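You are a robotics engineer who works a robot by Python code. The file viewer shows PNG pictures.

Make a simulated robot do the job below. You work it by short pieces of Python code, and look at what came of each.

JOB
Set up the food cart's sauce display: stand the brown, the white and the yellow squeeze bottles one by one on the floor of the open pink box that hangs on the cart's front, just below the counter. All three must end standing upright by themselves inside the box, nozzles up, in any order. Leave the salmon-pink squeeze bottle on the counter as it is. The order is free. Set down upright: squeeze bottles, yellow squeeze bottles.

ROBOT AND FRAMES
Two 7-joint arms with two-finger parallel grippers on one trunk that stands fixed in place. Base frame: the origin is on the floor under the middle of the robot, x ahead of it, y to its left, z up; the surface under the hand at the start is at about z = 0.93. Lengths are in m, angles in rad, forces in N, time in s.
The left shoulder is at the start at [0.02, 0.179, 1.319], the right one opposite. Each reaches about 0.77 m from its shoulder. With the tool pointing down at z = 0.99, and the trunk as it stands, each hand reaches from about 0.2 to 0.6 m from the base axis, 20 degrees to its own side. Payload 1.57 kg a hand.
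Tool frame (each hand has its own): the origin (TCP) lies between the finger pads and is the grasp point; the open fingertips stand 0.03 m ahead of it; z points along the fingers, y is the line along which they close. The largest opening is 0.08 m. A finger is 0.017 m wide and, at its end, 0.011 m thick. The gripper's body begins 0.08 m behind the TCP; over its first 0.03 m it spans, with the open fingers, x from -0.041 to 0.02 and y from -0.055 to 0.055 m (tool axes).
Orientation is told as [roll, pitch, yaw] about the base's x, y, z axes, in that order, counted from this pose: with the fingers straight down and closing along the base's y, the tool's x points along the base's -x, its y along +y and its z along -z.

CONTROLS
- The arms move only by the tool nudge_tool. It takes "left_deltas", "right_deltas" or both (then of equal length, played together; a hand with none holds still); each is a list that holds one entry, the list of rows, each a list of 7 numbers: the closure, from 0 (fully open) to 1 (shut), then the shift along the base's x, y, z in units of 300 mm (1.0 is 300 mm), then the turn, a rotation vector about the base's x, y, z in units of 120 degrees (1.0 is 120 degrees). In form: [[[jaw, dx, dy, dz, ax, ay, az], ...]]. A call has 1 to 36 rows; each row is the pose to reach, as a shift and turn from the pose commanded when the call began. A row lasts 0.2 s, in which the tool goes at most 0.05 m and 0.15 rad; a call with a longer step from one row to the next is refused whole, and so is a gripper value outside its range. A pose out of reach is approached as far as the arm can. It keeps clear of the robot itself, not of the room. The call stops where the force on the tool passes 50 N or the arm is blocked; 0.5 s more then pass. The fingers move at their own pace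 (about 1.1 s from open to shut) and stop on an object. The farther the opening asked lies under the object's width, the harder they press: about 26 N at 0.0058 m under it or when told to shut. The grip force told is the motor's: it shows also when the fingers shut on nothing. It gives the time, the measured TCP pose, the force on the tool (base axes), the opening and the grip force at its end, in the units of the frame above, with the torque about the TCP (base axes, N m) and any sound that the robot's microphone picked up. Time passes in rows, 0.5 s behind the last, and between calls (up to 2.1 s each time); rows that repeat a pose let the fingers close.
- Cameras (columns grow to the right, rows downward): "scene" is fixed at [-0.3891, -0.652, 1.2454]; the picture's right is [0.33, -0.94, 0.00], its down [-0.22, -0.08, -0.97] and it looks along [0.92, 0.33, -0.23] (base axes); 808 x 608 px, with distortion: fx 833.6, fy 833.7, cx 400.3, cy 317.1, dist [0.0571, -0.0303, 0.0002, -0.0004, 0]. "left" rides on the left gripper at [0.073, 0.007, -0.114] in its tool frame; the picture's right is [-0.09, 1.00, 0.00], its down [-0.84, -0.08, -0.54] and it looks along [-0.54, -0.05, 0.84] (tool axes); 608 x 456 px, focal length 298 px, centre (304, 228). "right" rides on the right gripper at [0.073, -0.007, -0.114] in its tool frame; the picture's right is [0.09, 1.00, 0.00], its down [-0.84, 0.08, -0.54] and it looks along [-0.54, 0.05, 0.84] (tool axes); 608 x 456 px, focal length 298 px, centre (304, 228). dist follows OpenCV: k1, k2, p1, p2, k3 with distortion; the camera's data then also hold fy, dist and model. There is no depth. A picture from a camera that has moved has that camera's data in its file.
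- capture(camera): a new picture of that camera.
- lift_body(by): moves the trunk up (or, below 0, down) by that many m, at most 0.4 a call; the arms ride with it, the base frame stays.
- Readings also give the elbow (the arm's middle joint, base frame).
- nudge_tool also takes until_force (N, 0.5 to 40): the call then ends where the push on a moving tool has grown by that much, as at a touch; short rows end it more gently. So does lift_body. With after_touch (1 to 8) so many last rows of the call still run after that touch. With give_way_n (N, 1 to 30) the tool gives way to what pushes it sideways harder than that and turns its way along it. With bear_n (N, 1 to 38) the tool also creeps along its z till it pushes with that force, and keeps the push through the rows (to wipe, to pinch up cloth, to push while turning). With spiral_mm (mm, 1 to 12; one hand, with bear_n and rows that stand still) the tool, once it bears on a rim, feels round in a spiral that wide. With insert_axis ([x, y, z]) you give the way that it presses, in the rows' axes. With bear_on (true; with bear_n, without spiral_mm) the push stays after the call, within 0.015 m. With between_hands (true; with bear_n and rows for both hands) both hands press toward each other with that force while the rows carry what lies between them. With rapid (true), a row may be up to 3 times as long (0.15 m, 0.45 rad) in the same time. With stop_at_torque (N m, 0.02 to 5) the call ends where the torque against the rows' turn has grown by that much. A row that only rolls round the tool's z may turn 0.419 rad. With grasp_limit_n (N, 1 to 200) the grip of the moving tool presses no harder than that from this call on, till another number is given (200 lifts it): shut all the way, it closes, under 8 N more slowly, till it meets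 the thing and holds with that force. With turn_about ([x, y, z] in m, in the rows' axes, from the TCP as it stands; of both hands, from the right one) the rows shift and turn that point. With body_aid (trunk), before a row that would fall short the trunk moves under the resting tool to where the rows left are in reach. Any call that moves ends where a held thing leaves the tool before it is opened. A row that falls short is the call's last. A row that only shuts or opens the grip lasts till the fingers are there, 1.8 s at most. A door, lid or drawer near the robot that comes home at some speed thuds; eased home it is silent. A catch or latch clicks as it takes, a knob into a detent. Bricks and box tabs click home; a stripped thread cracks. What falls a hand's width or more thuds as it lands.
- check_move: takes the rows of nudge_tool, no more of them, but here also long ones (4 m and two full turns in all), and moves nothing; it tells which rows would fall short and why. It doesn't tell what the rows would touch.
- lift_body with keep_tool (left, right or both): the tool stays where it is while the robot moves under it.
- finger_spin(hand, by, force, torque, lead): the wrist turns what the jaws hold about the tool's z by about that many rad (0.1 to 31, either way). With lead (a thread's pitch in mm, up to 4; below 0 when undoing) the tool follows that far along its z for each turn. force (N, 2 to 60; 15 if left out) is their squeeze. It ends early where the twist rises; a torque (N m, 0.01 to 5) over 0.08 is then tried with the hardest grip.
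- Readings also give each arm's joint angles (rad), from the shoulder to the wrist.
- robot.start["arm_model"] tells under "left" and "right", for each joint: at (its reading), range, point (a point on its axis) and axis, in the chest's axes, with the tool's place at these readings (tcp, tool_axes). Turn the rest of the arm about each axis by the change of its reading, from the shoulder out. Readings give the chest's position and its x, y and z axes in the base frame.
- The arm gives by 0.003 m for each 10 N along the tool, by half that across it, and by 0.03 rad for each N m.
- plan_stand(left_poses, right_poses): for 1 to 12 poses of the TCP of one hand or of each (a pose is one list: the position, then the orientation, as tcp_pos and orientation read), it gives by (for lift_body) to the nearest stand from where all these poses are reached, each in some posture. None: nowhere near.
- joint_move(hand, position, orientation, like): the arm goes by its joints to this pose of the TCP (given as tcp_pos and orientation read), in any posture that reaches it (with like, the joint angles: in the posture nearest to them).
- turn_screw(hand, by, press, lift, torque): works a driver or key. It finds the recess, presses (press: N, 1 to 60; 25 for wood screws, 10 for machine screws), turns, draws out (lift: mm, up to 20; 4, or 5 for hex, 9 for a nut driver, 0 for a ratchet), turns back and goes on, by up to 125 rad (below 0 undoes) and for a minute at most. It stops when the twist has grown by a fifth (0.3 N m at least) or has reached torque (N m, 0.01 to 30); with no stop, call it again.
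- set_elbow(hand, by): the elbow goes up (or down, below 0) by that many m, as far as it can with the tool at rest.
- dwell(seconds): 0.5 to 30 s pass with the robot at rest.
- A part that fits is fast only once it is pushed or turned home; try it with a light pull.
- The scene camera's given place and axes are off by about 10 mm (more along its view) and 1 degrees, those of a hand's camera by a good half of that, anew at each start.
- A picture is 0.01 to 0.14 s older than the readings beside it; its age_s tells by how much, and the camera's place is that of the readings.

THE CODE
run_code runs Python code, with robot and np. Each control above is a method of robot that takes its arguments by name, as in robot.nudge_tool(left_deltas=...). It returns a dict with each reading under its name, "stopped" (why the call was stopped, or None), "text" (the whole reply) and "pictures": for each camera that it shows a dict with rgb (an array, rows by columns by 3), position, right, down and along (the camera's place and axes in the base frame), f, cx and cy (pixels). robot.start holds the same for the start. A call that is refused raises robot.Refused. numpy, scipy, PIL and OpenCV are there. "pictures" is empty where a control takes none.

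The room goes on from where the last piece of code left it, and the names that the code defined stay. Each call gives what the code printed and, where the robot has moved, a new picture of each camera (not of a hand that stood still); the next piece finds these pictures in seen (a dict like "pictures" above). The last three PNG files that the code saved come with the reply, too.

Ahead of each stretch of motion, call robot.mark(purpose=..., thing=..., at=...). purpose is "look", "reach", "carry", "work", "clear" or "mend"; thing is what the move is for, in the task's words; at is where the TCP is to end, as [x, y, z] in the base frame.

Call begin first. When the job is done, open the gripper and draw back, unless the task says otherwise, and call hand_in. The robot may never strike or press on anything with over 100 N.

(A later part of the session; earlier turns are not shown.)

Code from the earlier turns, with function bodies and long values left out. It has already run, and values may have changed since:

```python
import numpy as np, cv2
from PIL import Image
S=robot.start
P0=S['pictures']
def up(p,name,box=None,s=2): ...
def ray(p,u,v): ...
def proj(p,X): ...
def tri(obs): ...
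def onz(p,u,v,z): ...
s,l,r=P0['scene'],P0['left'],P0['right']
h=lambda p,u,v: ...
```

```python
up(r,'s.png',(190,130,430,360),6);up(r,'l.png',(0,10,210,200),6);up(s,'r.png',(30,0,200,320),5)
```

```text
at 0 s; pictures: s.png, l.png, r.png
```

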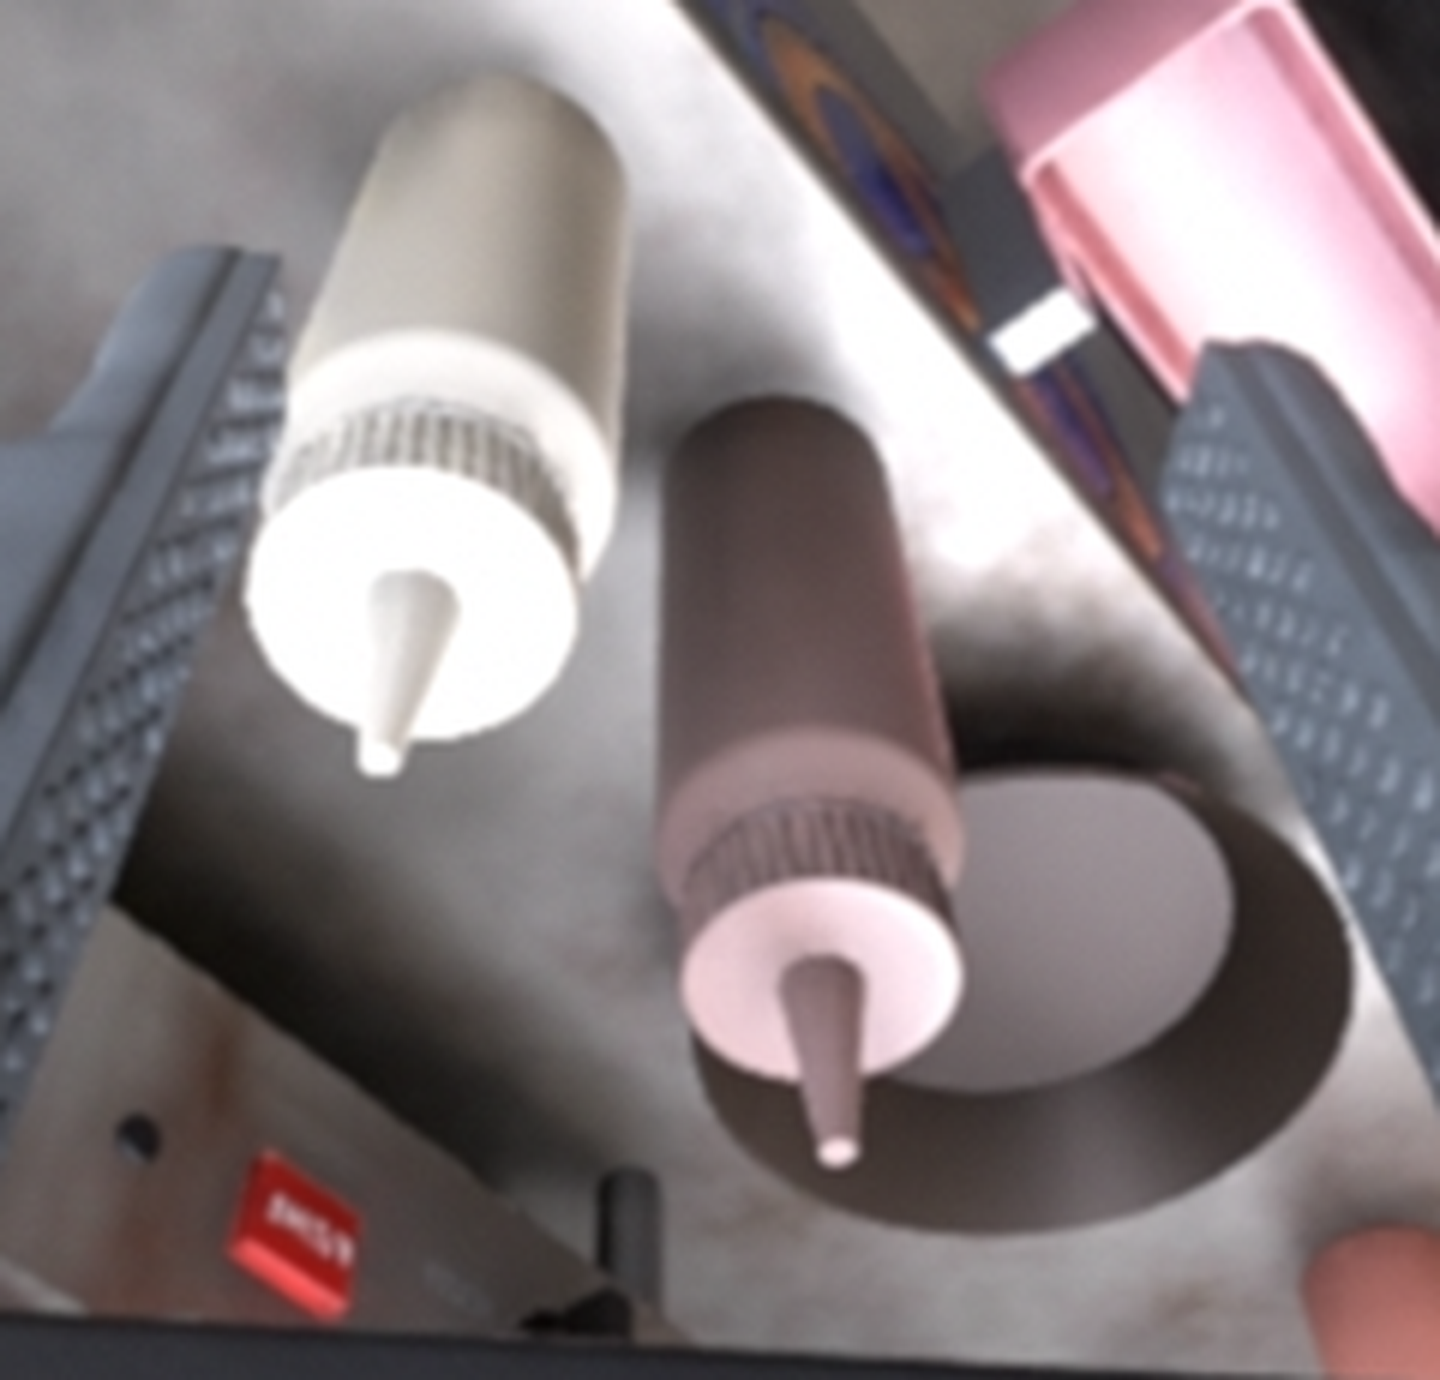

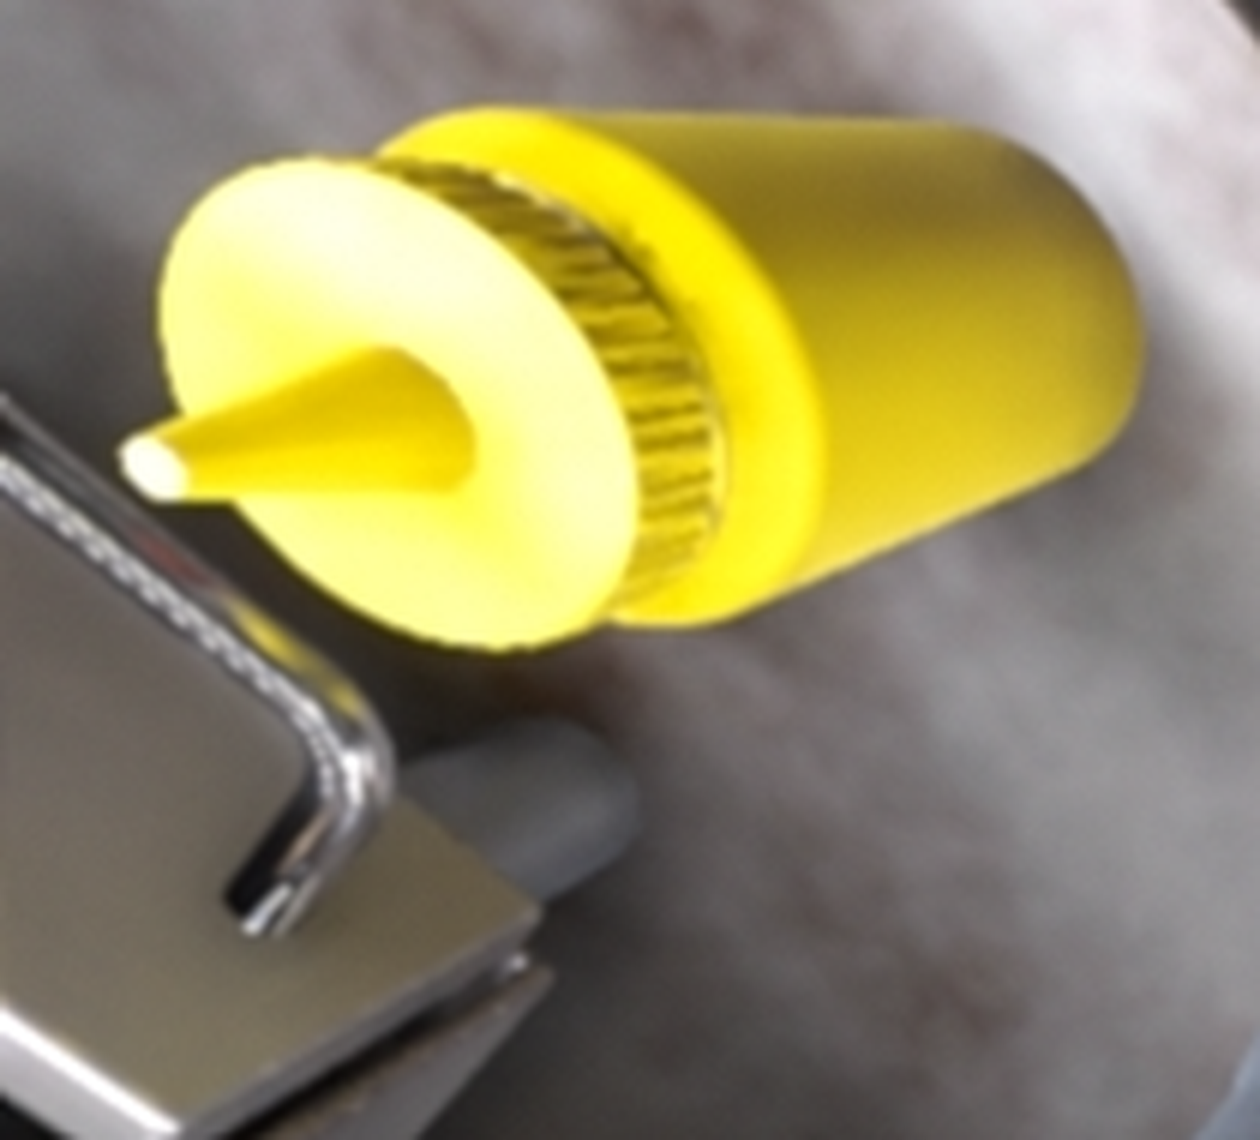

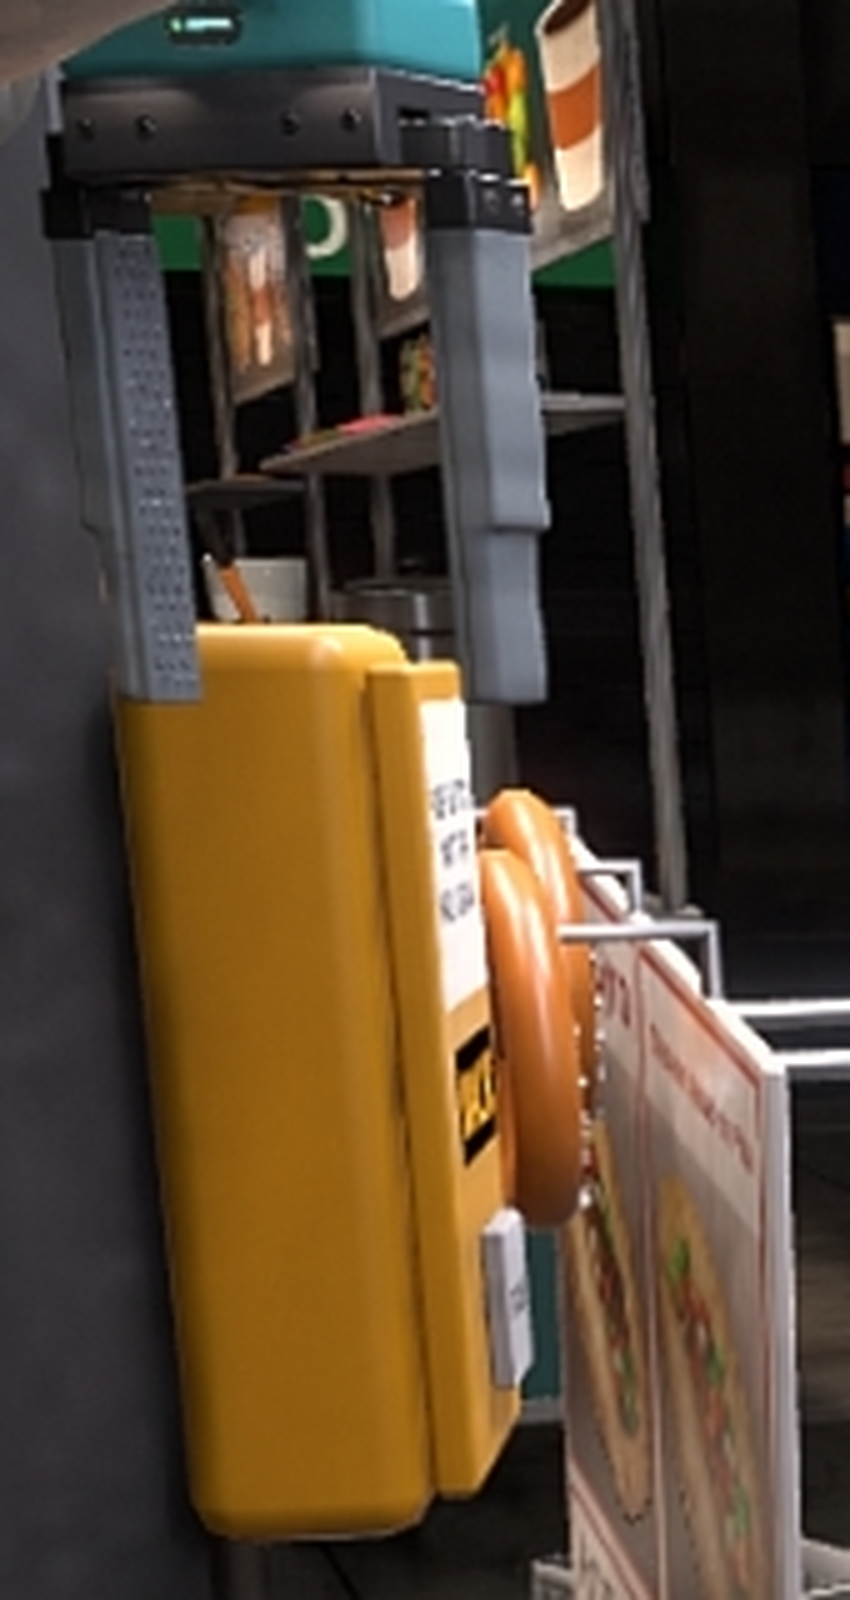

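```python
from scipy.spatial.transform import Rotation as Rot
from scipy.optimize import least_squares
R0=np.diag([-1.,1,-1])
def toolR(o): return Rot.from_euler('xyz',o).as_matrix()@R0
def C(x0,y0,sc): return lambda X,Y:(x0+X/sc-.5,y0+Y/sc-.5)
views={}
def addview(name,cam,p,rd):
    views[name]=dict(cam=cam,p=p,T={h:(np.array(rd[h+'_tcp_pos']),toolR(rd[h+'_orientation'])) for h in('left','right')},gap={h:rd[h+'_finger_gap'] for h in('left','right')})
addview('s0','scene',s,S);addview('l0','left',l,S);addview('r0','right',r,S)
par=dict(scene=np.zeros(6),left=np.zeros(6),right=np.zeros(6),Y=np.array([.288,-.605]),W=np.array([.393,-.481]),B=np.array([.461,-.412]),
 zc=np.array([.93]),bot=np.array([.209,.177,.025,.029]),box=np.array([.483,-.218,.785,.265,.078,.828,.745]),scr=np.array([.02,.0355,.0195,-.09]),
 pn=np.array([.4322,-.3471,.9065]),pf=np.array([.6065,-.1662,.9084]),red=np.array([.6,-.47,1.03]),dot=np.array([.58,-.5,1.03]),cor=np.array([.78,-.02,.93]),tipz=np.array([.03]))
def cam(P,vn):
    v=views[vn];p=dict(v['p']);d=P[v['cam']]
    A=np.c_[p['right'],p['down'],p['along']]
    A2=A@Rot.from_rotvec(d[3:]).as_matrix()
    p['position']=p['position']+A@d[:3];p['right'],p['down'],p['along']=A2.T
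    if v['cam']!='scene': p['cx']=p['cx']-.5;p['cy']=p['cy']-.5
    return p
def boxpt(P,a,b,z):  # a: -1 near..+1 far ; b: -1 outer..+1 cart
    cx,cy,t,L,W,zr,zf=P['box'];u=np.array([np.cos(t),np.sin(t)]);n=np.array([np.sin(t),-np.cos(t)])
    return np.r_[np.array([cx,cy])+u*a*L/2+n*b*W/2,zr if z else zf]
tip=lambda k:(lambda P,v:np.r_[P[k],P['zc'][0]+P['bot'][0]])
capc=lambda k:(lambda P,v:np.r_[P[k],P['zc'][0]+P['bot'][1]])
bx=lambda a,b,z:(lambda P,v:boxpt(P,a,b,z))
fr=lambda k:(lambda P,v:P[k])
def tl(h,f): return lambda P,v:views[v]['T'][h][0]+views[v]['T'][h][1]@np.array(f(P,views[v]['gap'][h]))
scr=lambda h,i:tl(h,lambda P,g:[P['scr'][0],[P['scr'][1],P['scr'][2],-P['scr'][2],-P['scr'][1]][i],P['scr'][3]])
ft=lambda h,sx,sy:tl(h,lambda P,g:[sx*.0085,sy*g/2,P['tipz'][0]])
OB=[];CI=[]
def ob(v,f,uv,sg=.7): OB.append((v,f,np.array(uv),sg))
c=C(370,30,7)
for i,q in enumerate([(221,221),(340,218),(636,210),(762,207)]): ob('s0',scr('right',i),c(*q))
ob('s0',ft('right',1,1),c(196,1200),1);ob('s0',ft('right',-1,1),c(240,1193),1);ob('s0',ft('right',1,-1),c(820,1215),1)
c=C(30,0,5)
for i,q in enumerate([(85,127),(146,125),(291,122),(352,120)]): ob('s0',scr('left',i),c(*q),1)
ob('s0',ft('left',1,1),c(148,700),1);ob('s0',ft('left',-1,1),c(200,698),1);ob('s0',ft('left',1,-1),c(468,703),1)
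c=C(0,0,2)
for i,q in enumerate([(1066,819),(903,811),(482,792),(297,784)]): ob('r0',scr('right',i),c(*q),3)
for i,q in enumerate([(987,818),(803,825),(380,839),(217,845)]): ob('l0',scr('left',i),c(*q),3)
ob('l0',ft('left',1,1),c(767,355),2.5)
ob('s0',fr('cor'),c(529,638),1);ob('l0',fr('cor'),c(666,603),1)
ob('s0',fr('red'),c(1117,563),1)
c=C(190,130,6)
ob('r0',ft('right',1,-1),c(278,255),2);ob('r0',ft('right',1,1),c(1205,342),2);ob('r0',ft('right',-1,1),c(1162,480),2.5)
ob('r0',tip('W'),c(380,760));ob('r0',tip('B'),c(838,1151));ob('r0',fr('red'),c(298,1223),1);ob('r0',fr('dot'),c(139,1137))
capcirc=lambda k:(lambda P,v:(np.r_[P[k],P['zc'][0]+P['bot'][1]],P['bot'][2]))
basecirc=lambda k:(lambda P,v:(np.r_[P[k],P['zc'][0]+.003],P['bot'][3]))
def ci(v,f,uvs,sg=.0006): CI.append((v,f,uvs,sg))
ci('r0',capcirc('W'),[c(*q) for q in[(248,590),(400,466),(577,615),(440,740),(300,692),(520,512)]])
ci('r0',capcirc('B'),[c(*q) for q in[(683,985),(825,879),(962,972),(780,1077),(900,1057),(725,908)]])
ci('r0',basecirc('W'),[c(*q) for q in[(490,74),(420,95),(580,110)]],.0015)
ci('r0',basecirc('B'),[c(*q) for q in[(775,394),(700,420),(850,420)]],.0015)
c=C(0,10,6)
ob('r0',tip('Y'),c(153,467))
ci('r0',capcirc('Y'),[c(*q) for q in[(160,305),(310,158),(638,490),(500,651),(330,600),(520,265),(205,195)]])
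ci('r0',basecirc('Y'),[c(*q) for q in[(1143,330),(1080,190),(1120,430)]],.0015)
c=C(410,210,6)
ob('s0',tip('B'),c(255,87));ob('s0',tip('W'),c(560,151));ob('s0',capc('B'),c(254,284));ob('s0',capc('W'),c(556,366))
ci('s0',basecirc('W'),[c(535,1390)],.004);ci('s0',basecirc('B'),[c(250,1212)],.004)
SI=[]
def si(v,k,uv,ri=3): SI.append((v,k,uv,ri))
for q in[(373,620),(726,620),(363,1300),(706,1300)]: si('s0','W',c(*q))
for q in[(95,500),(92,1140)]: si('s0','B',c(*q))
for q in[(406,420),(705,420)]: si('s0','W',c(*q),2)
for q in[(121,330),(387,330)]: si('s0','B',c(*q),2)
c=C(570,245,5)
ob('s0',tip('Y'),c(303,63));ob('s0',capc('Y'),c(293,277));ob('s0',fr('dot'),c(83,210))
ci('s0',basecirc('Y'),[c(250,1307)],.004)
for q in[(97,520),(464,540),(65,1200),(418,1230)]: si('s0','Y',c(*q))
for q in[(134,330),(447,340)]: si('s0','Y',c(*q),2)
c=C(230,350,5)
ob('s0',bx(-1,-1,1),c(398,813));ob('s0',bx(-1,1,1),c(741,741));ob('s0',bx(1,-1,1),c(68,422));ob('s0',bx(1,1,1),c(350,371))
ob('s0',bx(1,1,0),c(352,655),1.2)
ob('s0',fr('pn'),c(780,393));ob('s0',fr('pf'),c(398,107))
c=C(80,60,6)
ob('l0',bx(-1,-1,1),c(375,113));ob('l0',bx(-1,1,1),c(262,348));ob('l0',bx(1,-1,1),c(1165,695));ob('l0',bx(1,1,1),c(1015,872),1)
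ob('l0',bx(-1,1,0),c(405,288),1);ob('l0',bx(1,1,0),c(1058,755),1)
ob('l0',fr('pn'),c(108,477));ob('l0',fr('pf'),c(932,998))
c=C(335,105,7)
ob('r0',bx(-1,-1,1),c(474,162));ob('r0',bx(-1,1,1),c(177,374));ob('r0',bx(1,-1,1),c(934,898));ob('r0',bx(1,-1,0),c(795,755),1)
ob('r0',fr('pn'),c(201,563))
LI=[];EX=[]
def resid(P,verbose=False):
    cams={v:cam(P,v) for v in views};R=[]
    for v,f,uv,sg in OB:
        e=(proj(cams[v],f(P,v))[0]-uv);R+=list(e/sg)
        if verbose and np.abs(e/sg).max()>1.5: print(v,uv.round(1),e.round(1))
    for v,f,uvs,sg in CI:
        c0,rad=f(P,v)
        for uv in uvs: R.append((np.linalg.norm(onz(cams[v],*uv,c0[2])-c0)-rad)/sg)
    for v,k,uv,ri in SI:
        o,d=ray(cams[v],*uv);d2=d[:2]/np.linalg.norm(d[:2]);w=P[k]-o[:2]
        R.append((abs(d2[0]*w[1]-d2[1]*w[0])-P['bot'][ri])/.0006)
    for v,fa,fb,uvs,sg in LI:
        a,b=proj(cams[v],np.array([fa(P,v),fb(P,v)]));d=(b-a)/np.linalg.norm(b-a)
        for uv in uvs: R.append((d[0]*(uv[1]-a[1])-d[1]*(uv[0]-a[0]))/sg)
    R+=list(P['scene']/np.array([.007,.007,.012,.012,.012,.012]))
    for hh in('left','right'): R+=list(P[hh]/np.array([.004,.004,.006,.007,.007,.007]))
    R+=[(P['zc'][0]-.93)/.006,(P['scr'][0]-.02)/.002,(P['tipz'][0]-.03)/.003,(P['pn'][2]-P['pf'][2])/.0005,(P['cor'][2]-P['zc'][0])/.001]
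    for f in EX: R+=list(np.atleast_1d(f(P)))
    return np.array(R)
def fit():
    global par
    ks=list(par);sz=np.cumsum([0]+[len(par[k]) for k in ks])
    un=lambda x:{k:x[sz[i]:sz[i+1]] for i,k in enumerate(ks)}
    o=least_squares(lambda x:resid(un(x)),np.concatenate([par[k] for k in ks]),loss='soft_l1',f_scale=1.5,x_scale=.01)
    par=un(o.x);sd=un(np.sqrt(np.diag(np.linalg.pinv(o.jac.T@o.jac))))
    print('rms',np.sqrt(np.mean(resid(par,True)**2)))
    for k in ks: print(k,par[k],'+-',sd[k])
fit()
```

```text
s0 [123.1 140.1] [-2.6 -0.5]
r0 [448.1 212.4] [ 1.7 -0.8]
rms 0.5772815021321218
scene [ 0.0065  0.009  -0.0065  0.0079  0.0043  0.0059] +- [0.0029 0.0027 0.0032 0.0022 0.0036 0.0016]
left [-0.0013 -0.0013 -0.0024 -0.0072 -0.0101 -0.0058] +- [0.0004 0.0014 0.002  0.0035 0.0033 0.0035]
right [-0.0072  0.0047 -0.0002  0.0006  0.0131 -0.0031] +- [0.0004 0.0014 0.002  0.003  0.0027 0.0034]
Y [ 0.2954 -0.6156] +- [0.0011 0.0008]
W [ 0.4041 -0.4877] +- [0.001  0.0007]
B [ 0.4742 -0.4167] +- [0.0014 0.0007]
zc [0.9289] +- [0.0026]
bot [0.2053 0.1698 0.0241 0.029 ] +- [0.0013 0.0011 0.0002 0.0002]
box [ 0.4859 -0.2244  0.7859  0.2663  0.081   0.8294  0.7431] +- [0.0021 0.0012 0.0041 0.0014 0.0008 0.0028 0.0036]
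scr [ 0.0183  0.0339  0.0186 -0.0891] +- [0.0008 0.0003 0.0003 0.0022]
pn [ 0.434  -0.3527  0.908 ] +- [0.0017 0.001  0.0027]
pf [ 0.611  -0.1746  0.908 ] +- [0.0027 0.0014 0.0027]
red [ 0.6023 -0.5142  1.0553] +- [0.004  0.0017 0.003 ]
dot [ 0.5779 -0.5495  1.0546] +- [0.0029 0.0015 0.0027]
cor [ 0.8009 -0.0034  0.9287] +- [0.0049 0.0023 0.0028]
tipz [0.0299] +- [0.0022]
at 0 s; pictures: none, as the robot has not moved
```

```python
cs,cl,cr=cam(par,'s0'),cam(par,'l0'),cam(par,'r0')
t=par['box'][2];U=np.array([np.cos(t),np.sin(t),0]);N=np.array([np.sin(t),-np.cos(t),0]);BC=np.r_[par['box'][:2],0]
def un_(X): return np.array([(X-BC)@U,(X-BC)@N,X[2]])
for k in 'YWB': print(k,un_(np.r_[par[k],0]))
for nm,o in dict(foil=[h(cs,1330,448),h(cr,165,655)],drawer_handle=[h(cs,1372,670),h(cr,125,275)],drawer_top=[h(cs,1402,560),h(cr,48,408)],grill_corner=[h(cs,1362,725),h(cr,265,452)],ybox_bottom=[h(cs,150,612),h(cl,835,360)],yplate=[h(cs,250,598),h(cl,757,417)],yplate_top=[h(cs,225,268),h(cl,868,700)],bolt=[h(cs,255,1060),h(cl,790,340),h(cr,1018,452)]).items():
    X,e=tri(o);print(nm,X,un_(X),e)
print('edge',[un_(onz(cl,u/2,v/2,.929)) for u,v in[(0,197),(385,435),(660,602)]])
print('bowl rim',[un_(onz(cl,u/2,v/2,.97)) for u,v in[(250,415),(300,425),(350,455),(160,480),(200,425)]], [un_(onz(cr,u/2,v/2,.97)) for u,v in[(830,580),(800,535),(760,517)]])
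print('post',un_(onz(cs,305,325,.929)),onz(cs,305,325,.929))
slots=[BC+U*a for a in(.082,0,-.082)];print(slots)
poses=[list(par[k])+[z,0,0,0] for k in 'BWY' for z in(1.105,1.19)]+[list(q[:2])+[z,0,0,0] for q in slots for z in(.915,1.14)]
print(robot.plan_stand(right_poses=[[float(x) for x in p] for p in poses]))
```

```text
Y [-0.4114  0.1418  0.    ]
W [-0.2441  0.1282  0.    ]
B [-0.1444  0.1277  0.    ]
foil [ 0.4914 -0.6353  1.1412] [-0.2868  0.2943  1.1412] [0.0019, 0.0019]
drawer_handle [ 0.3491 -0.6612  1.0601] [-0.4057  0.2119  1.0601] [0.0005, 0.0005]
drawer_top [ 0.3901 -0.6724  1.1039] [-0.3847  0.2489  1.1039] [0.0025, 0.0025]
grill_corner [ 0.4783 -0.6579  0.9996] [-0.3121  0.301   0.9996] [0.0012, 0.0012]
ybox_bottom [0.5008 0.1147 1.0035] [ 0.2504 -0.2291  1.0035] [0.0002, 0.0002]
yplate [0.5373 0.0637 1.0089] [ 0.2401 -0.1673  1.0089] [0.001, 0.001]
yplate_top [0.5385 0.0627 1.2274] [ 0.2403 -0.1657  1.2274] [0.0013, 0.0013]
bolt [0.6689 0.1978 0.5792] [ 0.428  -0.1689  0.5792] [0.0032, 0.0031, 0.0034]
edge [array([-0.2442,  0.0698,  0.929 ]), array([0.054 , 0.0713, 0.929 ]), array([0.3749, 0.0695, 0.929 ])]
bowl rim [array([-0.0366,  0.0913,  0.97  ]), array([-0.0031,  0.0748,  0.97  ]), array([0.0396, 0.0754, 0.97  ]), array([-0.0703,  0.2003,  0.97  ]), array([-0.0632,  0.1253,  0.97  ])] [array([0.0513, 0.0839, 0.97  ]), array([-0.0063,  0.079 ,  0.97  ]), array([-0.041 ,  0.0934,  0.97  ])]
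post [0.302  0.1111 0.929 ] [ 0.7779 -0.0893  0.929 ]
[array([ 0.5438, -0.1664,  0.    ]), array([ 0.4859, -0.2244,  0.    ]), array([ 0.4279, -0.2824,  0.    ])]
{'stopped': None, 'text': 'by: None', 'by': None, 'pictures': {}}
at 0 s; pictures: scene
```

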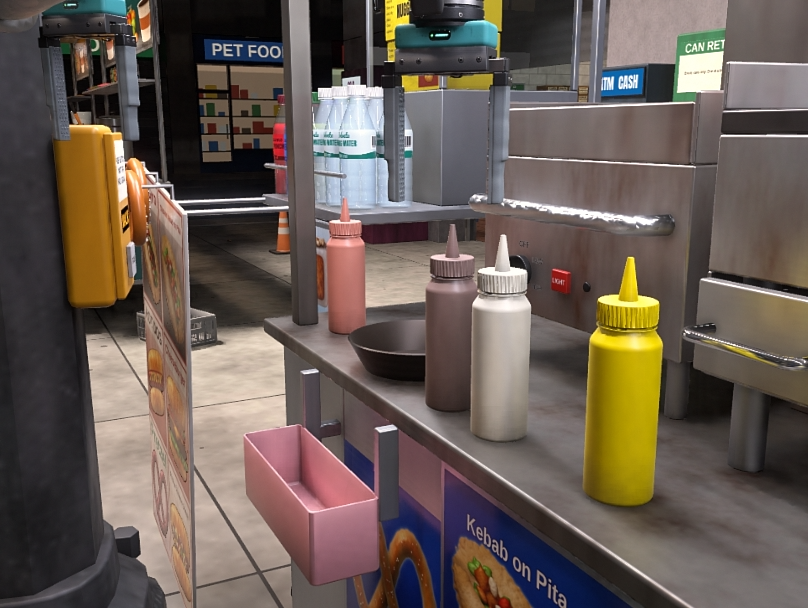

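```python
for p in poses:
    print(np.array(p[:3]),robot.plan_stand(right_poses=[[float(x) for x in p]])['text'])
AM=S['arm_model']
def fk(hand,q,full=False):
    m=AM[hand];Rm=np.eye(3);tt=np.zeros(3);pts=[]
    for i in range(7):
        a=np.array(m['axis'][i]);a=a/np.linalg.norm(a);p=np.array(m['point'][i]);pts.append(Rm@p+tt)
        Ri=Rot.from_rotvec(a*(q[i]-m['at'][i])).as_matrix()
        tt=tt+Rm@(p-Ri@p);Rm=Rm@Ri
    X=Rm@np.array(m['tcp'])+tt;A=Rm@np.array(m['tool_axes']).T
    return (X,A,np.array(pts)) if full else (X,A)
def ik(hand,X,A,cz,q0=None,marg=.05):
    m=AM[hand];rg=np.array(m['range']);q0=np.array(m['at'] if q0 is None else q0);q0=np.clip(q0,rg[:,0]+marg+1e-3,rg[:,1]-marg-1e-3)
    def f(q):
        x,a=fk(hand,q);return np.r_[(x+[0,0,cz]-X),.2*Rot.from_matrix(a@A.T).as_rotvec(),1e-3*(q-q0)]
    o=least_squares(f,q0,bounds=(rg[:,0]+marg,rg[:,1]-marg));return o.x,np.linalg.norm(o.fun[:6])
for cz in(1.32,1.27,1.22,1.17):
    print(cz)
    for p in poses:
        q,e=ik('right',np.array(p[:3]),R0,cz);print('  ',np.array(p[:3]),q.round(2),round(e,4))
```

```text
[ 0.4742 -0.4167  1.105 ] by: 0.0
[ 0.4742 -0.4167  1.19  ] by: 0.1
[ 0.4041 -0.4877  1.105 ] by: 0.0
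[ 0.4041 -0.4877  1.19  ] by: 0.1
[ 0.2954 -0.6156  1.105 ] by: 0.0
[ 0.2954 -0.6156  1.19  ] by: 0.1
[ 0.5438 -0.1664  0.915 ] by: -0.2
[ 0.5438 -0.1664  1.14  ] by: 0.0
[ 0.4859 -0.2244  0.915 ] by: -0.2
[ 0.4859 -0.2244  1.14  ] by: 0.0
[ 0.4279 -0.2824  0.915 ] by: -0.1
[ 0.4279 -0.2824  1.14  ] by: 0.0
1.32
   [ 0.4742 -0.4167  1.105 ] [-1.09  2.33  0.54  1.05  2.23 -1.2  -0.05] 0.0
   [ 0.4742 -0.4167  1.19  ] [-0.94  2.35  0.56  1.    2.23 -1.4  -0.07] 0.0
   [ 0.4041 -0.4877  1.105 ] [-0.88  2.07  0.41  1.21  2.08 -1.22 -0.13] 0.0
   [ 0.4041 -0.4877  1.19  ] [-0.7   2.11  0.42  1.16  2.09 -1.43 -0.15] 0.0
   [ 0.2954 -0.6156  1.105 ] [ 0.51  1.37 -0.22  1.02  1.26 -1.74 -0.5 ] 0.0
   [ 0.2954 -0.6156  1.19  ] [-0.37  1.84  0.22  0.97  1.87 -1.58 -0.52] 0.0
   [ 0.5438 -0.1664  0.915 ] [-1.1   2.52  0.42  1.71  1.87 -0.41  0.76] 0.147
   [ 0.5438 -0.1664  1.14  ] [-1.1   2.52  0.92  1.42  1.99 -1.11  0.62] 0.0519
   [ 0.4859 -0.2244  0.915 ] [-1.1   2.52  0.31  1.73  1.93 -0.41  0.69] 0.1002
   [ 0.4859 -0.2244  1.14  ] [-1.08  2.52  0.84  1.37  2.06 -1.26  0.52] 0.0
   [ 0.4279 -0.2824  0.915 ] [-1.1   2.52  0.17  1.74  2.01 -0.37  0.57] 0.0607
   [ 0.4279 -0.2824  1.14  ] [-0.82  2.36  0.53  1.65  2.1  -1.13  0.47] 0.0
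1.27
   [ 0.4742 -0.4167  1.105 ] [-1.    2.33  0.55  1.04  2.21 -1.32 -0.06] 0.0
   [ 0.4742 -0.4167  1.19  ] [-0.89  2.4   0.57  0.9   2.25 -1.53 -0.11] 0.0
   [ 0.4041 -0.4877  1.105 ] [-0.76  2.09  0.41  1.2   2.08 -1.34 -0.14] 0.0
   [ 0.4041 -0.4877  1.19  ] [-0.65  2.16  0.44  1.08  2.11 -1.55 -0.18] 0.0
   [ 0.2954 -0.6156  1.105 ] [-0.41  1.8   0.2   1.01  1.86 -1.51 -0.51] 0.0
   [ 0.2954 -0.6156  1.19  ] [-0.38  1.93  0.27  0.87  1.91 -1.68 -0.57] 0.0
   [ 0.5438 -0.1664  0.915 ] [-1.1   2.52  0.5   1.66  1.93 -0.53  0.71] 0.1164
   [ 0.5438 -0.1664  1.14  ] [-1.1   2.52  1.06  1.35  1.97 -1.28  0.61] 0.0464
   [ 0.4859 -0.2244  0.915 ] [-1.1   2.52  0.4   1.66  1.99 -0.55  0.62] 0.0668
   [ 0.4859 -0.2244  1.14  ] [-1.01  2.52  0.89  1.34  2.09 -1.38  0.51] 0.0
   [ 0.4279 -0.2824  0.915 ] [-1.1   2.52  0.26  1.66  2.1  -0.54  0.49] 0.0239
   [ 0.4279 -0.2824  1.14  ] [-0.72  2.37  0.54  1.62  2.16 -1.25  0.44] 0.0
1.22
   [ 0.4742 -0.4167  1.105 ] [-0.92  2.36  0.56  0.98  2.23 -1.44 -0.08] 0.0
   [ 0.4742 -0.4167  1.19  ] [-0.87  2.47  0.59  0.73  2.27 -1.67 -0.18] 0.0
   [ 0.4041 -0.4877  1.105 ] [-0.68  2.12  0.42  1.14  2.09 -1.46 -0.16] 0.0
   [ 0.4041 -0.4877  1.19  ] [-0.63  2.23  0.47  0.95  2.14 -1.67 -0.24] 0.0
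   [ 0.2954 -0.6156  1.105 ] [-0.37  1.86  0.23  0.94  1.88 -1.61 -0.53] 0.0
   [ 0.2954 -0.6156  1.19  ] [-0.46  2.04  0.33  0.68  1.97 -1.78 -0.66] 0.0
   [ 0.5438 -0.1664  0.915 ] [-1.1   2.52  0.6   1.6   1.97 -0.68  0.67] 0.0907
   [ 0.5438 -0.1664  1.14  ] [-1.1   2.52  1.21  1.29  1.93 -1.44  0.6 ] 0.0463
   [ 0.4859 -0.2244  0.915 ] [-1.1   2.52  0.51  1.59  2.04 -0.74  0.58] 0.0391
   [ 0.4859 -0.2244  1.14  ] [-0.99  2.52  1.01  1.26  2.07 -1.54  0.5 ] 0.0
   [ 0.4279 -0.2824  0.915 ] [-1.1   2.44  0.44  1.6   2.04 -0.81  0.5 ] 0.0
   [ 0.4279 -0.2824  1.14  ] [-0.64  2.4   0.56  1.55  2.23 -1.37  0.4 ] 0.0
1.17
   [ 0.4742 -0.4167  1.105 ] [-0.88  2.41  0.58  0.86  2.25 -1.57 -0.13] 0.0
   [ 0.4742 -0.4167  1.19  ] [-1.03  2.52  1.23  0.42  1.76 -1.96 -0.25] 0.0016
   [ 0.4041 -0.4877  1.105 ] [-0.64  2.18  0.45  1.05  2.12 -1.58 -0.2 ] 0.0
   [ 0.4041 -0.4877  1.19  ] [-0.66  2.33  0.51  0.73  2.18 -1.81 -0.34] 0.0
   [ 0.2954 -0.6156  1.105 ] [-0.4   1.96  0.28  0.82  1.93 -1.71 -0.59] 0.0
   [ 0.2954 -0.6156  1.19  ] [-0.72  2.21  0.42  0.22  2.07 -1.93 -0.9 ] 0.0016
   [ 0.5438 -0.1664  0.915 ] [-1.1   2.52  0.72  1.53  1.99 -0.85  0.64] 0.0708
   [ 0.5438 -0.1664  1.14  ] [-1.1   2.52  1.36  1.23  1.89 -1.58  0.6 ] 0.0515
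   [ 0.4859 -0.2244  0.915 ] [-1.1   2.52  0.64  1.5   2.06 -0.96  0.55] 0.0179
   [ 0.4859 -0.2244  1.14  ] [-1.07  2.52  1.32  1.15  1.92 -1.78  0.51] 0.0001
   [ 0.4279 -0.2824  0.915 ] [-1.    2.37  0.52  1.64  2.01 -0.97  0.51] 0.0
   [ 0.4279 -0.2824  1.14  ] [-0.58  2.44  0.58  1.45  2.29 -1.49  0.35] 0.0
at 0 s; pictures: scene
```

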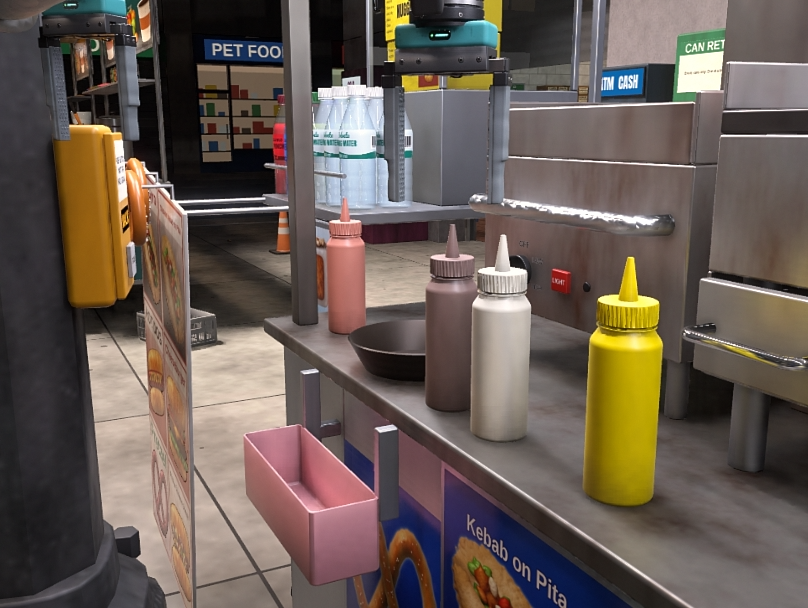

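```python
def A_(th,ps): return Rot.from_euler('xyz',[0,-np.radians(th),np.radians(ps)]).as_matrix()@R0
print(A_(20,0))
cmdX=np.array(S['right_tcp_pos']);cmdA=toolR(S['right_orientation'])
def row(j,X,A,X0=None,A0=None):
    X0=cmdX if X0 is None else X0;A0=cmdA if A0 is None else A0
    return [float(j)]+[float(x) for x in (np.array(X)-X0)/.3]+[float(x) for x in Rot.from_matrix(A@A0.T).as_rotvec()/np.radians(120)]
for first,psp in(('B',-15),('Y',-30)):
  for th in(0,20,30):
    g=par[first];q=slots[0][:2]
    W_=[(np.r_[g,1.17],A_(th,psp)),(np.r_[g,1.105],A_(th,psp)),(np.r_[g,1.135],A_(th,psp)),(np.r_[g-N[:2]*.13,1.135],A_(th,psp/2)),(np.r_[q,1.05],A_(th,0)),(np.r_[q,.915],A_(th,0))]
    print(first,th,robot.check_move(right_deltas=[[row(0,X,A) for X,A in W_]])['text'])
good=np.array([1.5,.6,-1.3,1.2,.3,-1.5,.3])
rng=np.random.default_rng(0);rg=np.array(AM['right']['range'])
for th in(0,20):
  print(th)
  for i in range(14):
    q,e=ik('right',np.r_[slots[0][:2],.915],A_(th,0),1.32,rng.uniform(rg[:,0],rg[:,1]))
    if e<1e-3: print(q.round(2),fk('right',q,True)[2][3]+[0,0,1.32])
```

```text
[[-0.9397  0.      0.342 ]
 [ 0.      1.      0.    ]
 [-0.342   0.     -0.9397]]
B 0 right hand would fall short: row 5, 6 (row 5: joint 1, 2 at its end (1 is at the shoulder); short by 0.084 m and 0.052 rad; another posture of the arm reaches the last pose; with body_aid the robot looks for a place from which the rows are in reach)
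B 20 right hand would fall short: row 5, 6 (row 5: joint 1, 2 at its end (1 is at the shoulder); short by 0.034 m and 0.017 rad; another posture of the arm reaches the last pose; with body_aid the robot looks for a place from which the rows are in reach)
B 30 right hand would fall short: row 5, 6 (row 5: joint 1, 2 at its end (1 is at the shoulder); short by 0.02 m and 0.017 rad; another posture of the arm reaches the last pose; with body_aid the robot looks for a place from which the rows are in reach)
Y 0 right hand would fall short: row 5, 6 (row 5: joint 1, 2 at its end (1 is at the shoulder); short by 0.089 m and 0.035 rad; another posture of the arm reaches the last pose; with body_aid the robot looks for a place from which the rows are in reach)
Y 20 every row is in reach
Y 30 every row is in reach
0
[ 1.36  0.13 -2.31  0.43  2.22 -1.07  0.22] [ 0.3007 -0.1968  1.239 ]
[ 1.38 -0.15  2.52  0.44 -2.44 -1.03 -0.13] [ 0.3013 -0.1526  1.2437]
[ 1.24 -0.23  1.71  0.44 -1.62 -1.19 -0.22] [ 0.2932 -0.1399  1.2228]
[ 1.28 -0.22  1.89  0.43 -1.8  -1.15 -0.21] [ 0.2953 -0.1418  1.228 ]
[ 1.07  0.13 -0.79  0.44 -2.4   1.38 -2.95] [ 0.2847 -0.1968  1.1964]
[ 1.14  0.17 -1.22  0.44 -1.99  1.3  -2.9 ] [ 0.2892 -0.2038  1.2079]
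[ 1.18  0.19 -1.41  0.44 -1.82  1.26 -2.88] [ 0.2913 -0.2055  1.2135]
[ 1.02  0.05 -0.35  0.43  0.33 -1.43  0.1 ] [ 0.2822 -0.1838  1.1901]
[ 1.03  0.08 -0.53  0.44  0.5  -1.41  0.14] [ 0.2829 -0.1893  1.1919]
20
[ 0.74  0.38 -0.75  1.17  0.56 -1.28  0.48] [ 0.2226 -0.2691  1.129 ]
[ 0.58 -0.03 -0.    1.17 -0.03 -1.4   0.01] [ 0.2026 -0.171   1.0915]
[ 1.27  0.52 -1.81  1.17 -1.98  0.87 -2.27] [ 0.2717 -0.3012  1.2338]
[ 0.58 -0.01 -0.04  1.17  0.   -1.4   0.04] [ 0.2028 -0.176   1.0915]
at 0 s; pictures: scene
```

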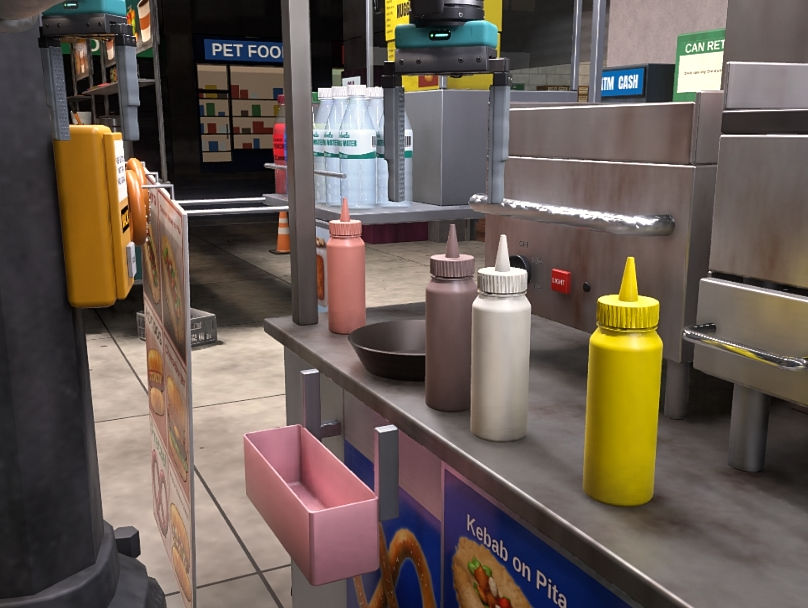

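```python
from scipy.spatial.transform import Slerp
last=S
def cur(): return np.array(last['right_tcp_pos']),toolR(last['right_orientation'])
def poly(pts,rad=.04):
    pts=[np.array(p,float) for p in pts];out=[pts[0]]
    for i in range(1,len(pts)-1):
        a,b,c_=pts[i-1],pts[i],pts[i+1];la,lc=np.linalg.norm(a-b),np.linalg.norm(c_-b)
        rr=rad[i-1] if hasattr(rad,'__len__') else rad
        p0=b+(a-b)/la*min(rr,la*.5);p2=b+(c_-b)/lc*min(rr,lc*.5)
        out+=[(1-t)**2*p0+2*t*(1-t)*b+t*t*p2 for t in np.linspace(0,1,15)]
    out.append(pts[-1]);out=np.array(out);d=np.r_[0,np.cumsum(np.linalg.norm(np.diff(out,axis=0),axis=1))]
    return out,d
def path(pts,A1,step=.035,rad=.04,rspan=(0,1),ramp=3,start=None):
    X0,A0=start or cur();o,d=poly([X0]+list(pts),rad)
    ang=np.linalg.norm(Rot.from_matrix(A1@A0.T).as_rotvec())
    n=int(np.ceil(max(d[-1]/step,ang/.12/(rspan[1]-rspan[0]))))+ramp
    v=np.minimum(1,np.minimum(np.arange(n)+.5,n-np.arange(n)-.5)/ramp);f=np.cumsum(v)/v.sum()
    sl=Slerp([0,1],Rot.from_matrix([A0,A1]))
    return [(np.array([np.interp(x*d[-1],d,o[:,k]) for k in range(3)]),sl(np.clip((x-rspan[0])/(rspan[1]-rspan[0]),0,1)).as_matrix()) for x in f]
def rows(ps,j):
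    X0,A0=cur();js=j if hasattr(j,'__len__') else [j]*len(ps)
    return [[row(jj,X,A,X0,A0) for jj,(X,A) in zip(js,ps)]]
def go(ps,j,**kw):
    global last
    last=robot.nudge_tool(right_deltas=rows(ps,j),**kw)
    print({k:v for k,v in last.items() if k not in('pictures','text') and not k.startswith('left') and k not in('chest axes','trunk travel left (down, up)')})
    return last
TH=20
def tcp_for(xy,zbase,A): return np.r_[xy,zbase+par['bot'][1]-.009]-.018*A[:,2]
AY=A_(TH,-30);gY=tcp_for(par['Y'],par['zc'][0],AY);preY=gY-.08*AY[:,2]
p1=path([preY],AY);print(gY,preY,len(p1))
AP=A_(TH,5)
rest=[(gY,AY),(gY+[0,0,.03],AY),(gY-.14*N+.08*U+[0,0,.03],A_(TH,-20)),(tcp_for(slots[0][:2],.93,AP),AP),(tcp_for(slots[0][:2],.735,AP),AP),(tcp_for(slots[0][:2],.9,AP),AP)]
for k,i in(('W',1),('B',2)):
    A=A_(TH,-10);g=tcp_for(par[k],.929,A)
    rest+=[(g-.08*A[:,2],A),(g,A),(g+[0,0,.03],A),(g-.13*N+[0,0,.03],A),(tcp_for(slots[i][:2],.9,AP),AP),(tcp_for(slots[i][:2],.735,AP),AP),(tcp_for(slots[i][:2],.9,AP),AP)]
print(robot.check_move(right_deltas=rows(p1+rest,0))['text'])
```

```text
[ 0.2901 -0.6126  1.1066] [ 0.2664 -0.5989  1.1817] 9
every row is in reach
at 0 s; pictures: scene
```

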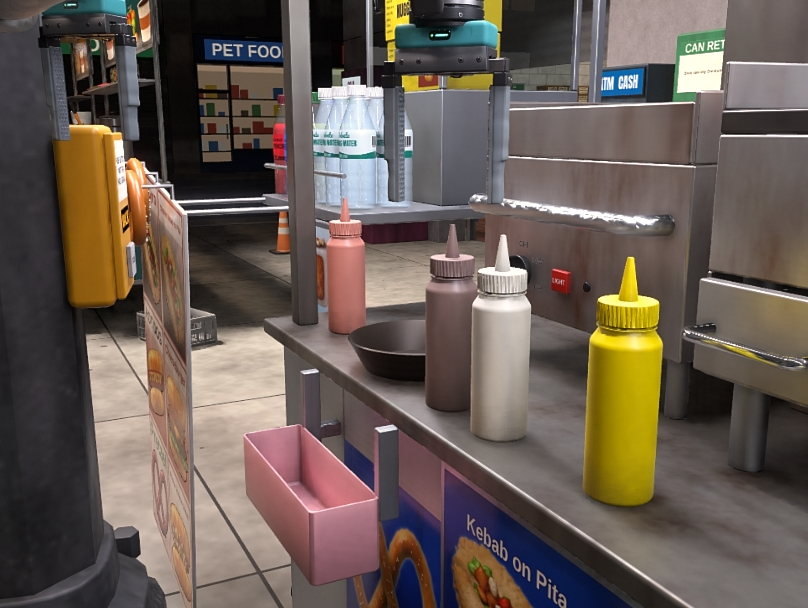

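```python
L=lambda X:[round(float(x),4) for x in X]
robot.mark(purpose='reach',thing='yellow squeeze bottle',at=L(gY))
go(p1,0);
```

```text
{'stopped': None, 't': 2.3, 'right_tcp_pos': [0.2653, -0.5995, 1.1843], 'right_orientation': [0.0, -0.348, -0.523], 'right_force': [-0.8, 0.1, 0.7], 'right_ft_torque': [0.0, 0.03, -0.03], 'right_finger_gap': 0.0803, 'right_grip_force': 0.0, 'right_joint angles': [0.724, 2.03, -0.932, 1.604, 1.838, -1.073, 0.208], 'right_elbow': [-0.0375, -0.4505, 1.4108], "right joints allow a turn about the tool's z of": [3.316, -3.142], 'chest position': [0.0003, -0.0001, 1.3204]}
at 2 s; pictures: scene, right
```

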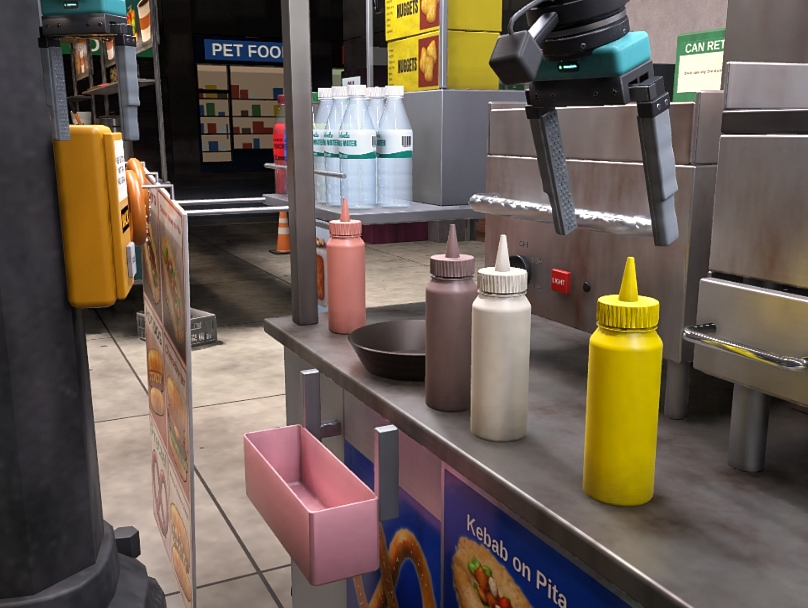

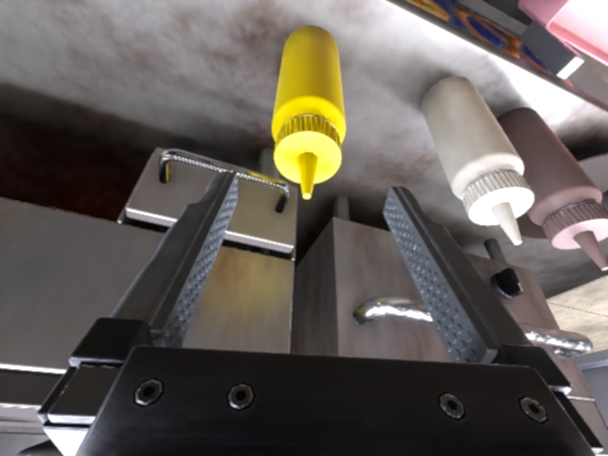

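```python
addview('s1','scene',seen['scene'],last);addview('r1','right',seen['right'],last)
def overlay(vn,name,box=None,sc=2,keys='YWB',extra=()):
    p=cam(par,vn);im=Image.fromarray(p['rgb']);box=box or (0,0,im.width,im.height);im=im.crop(box)
    im=np.array(im.resize((im.width*sc,im.height*sc),Image.LANCZOS))
    def dots(X,col):
        X=np.atleast_2d(X);X=X[(X-p['position'])@p['along']>.01]
        if len(X):
          for u,v in proj(p,X):
            if abs(u)<3000 and abs(v)<3000: cv2.circle(im,(int((u+.5-box[0])*sc),int((v+.5-box[1])*sc)),2 if sc>3 else 1,col,-1)
    a=np.linspace(0,2*np.pi,24,endpoint=False);ci_=np.c_[np.cos(a),np.sin(a),0*a]
    for k in keys:
        dots(tip(k)(par,vn),(0,0,255));dots(capc(k)(par,vn)+ci_*par['bot'][2],(0,0,255));dots(np.r_[par[k],par['zc']]+ci_*par['bot'][3],(0,255,0))
    for z in(0,1):
        for t in np.linspace(-1,1,21):
            dots([boxpt(par,t,-1,z),boxpt(par,t,1,z)],(0,255*z,255*(1-z)))
        for t in np.linspace(-1,1,7): dots([boxpt(par,-1,t,z),boxpt(par,1,t,z)],(0,255*z,255*(1-z)))
    dots([par['pn'],par['pf']],(255,0,0))
    dots([scr('right',i)(par,vn) for i in range(4)]+[ft('right',a_,b_)(par,vn) for a_ in(1,-1) for b_ in(1,-1)],(255,0,0))
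    for X in extra: dots(X,(0,255,255))
    Image.fromarray(im).save(name)
overlay('s1','s.png',(490,40,700,340),5);overlay('r1','r.png',(250,0,608,290),4)
print(robot.check_move(right_deltas=rows(rest,0))['text'])
```

```text
every row is in reach
at 2 s; pictures: scene, s.png, r.png
```

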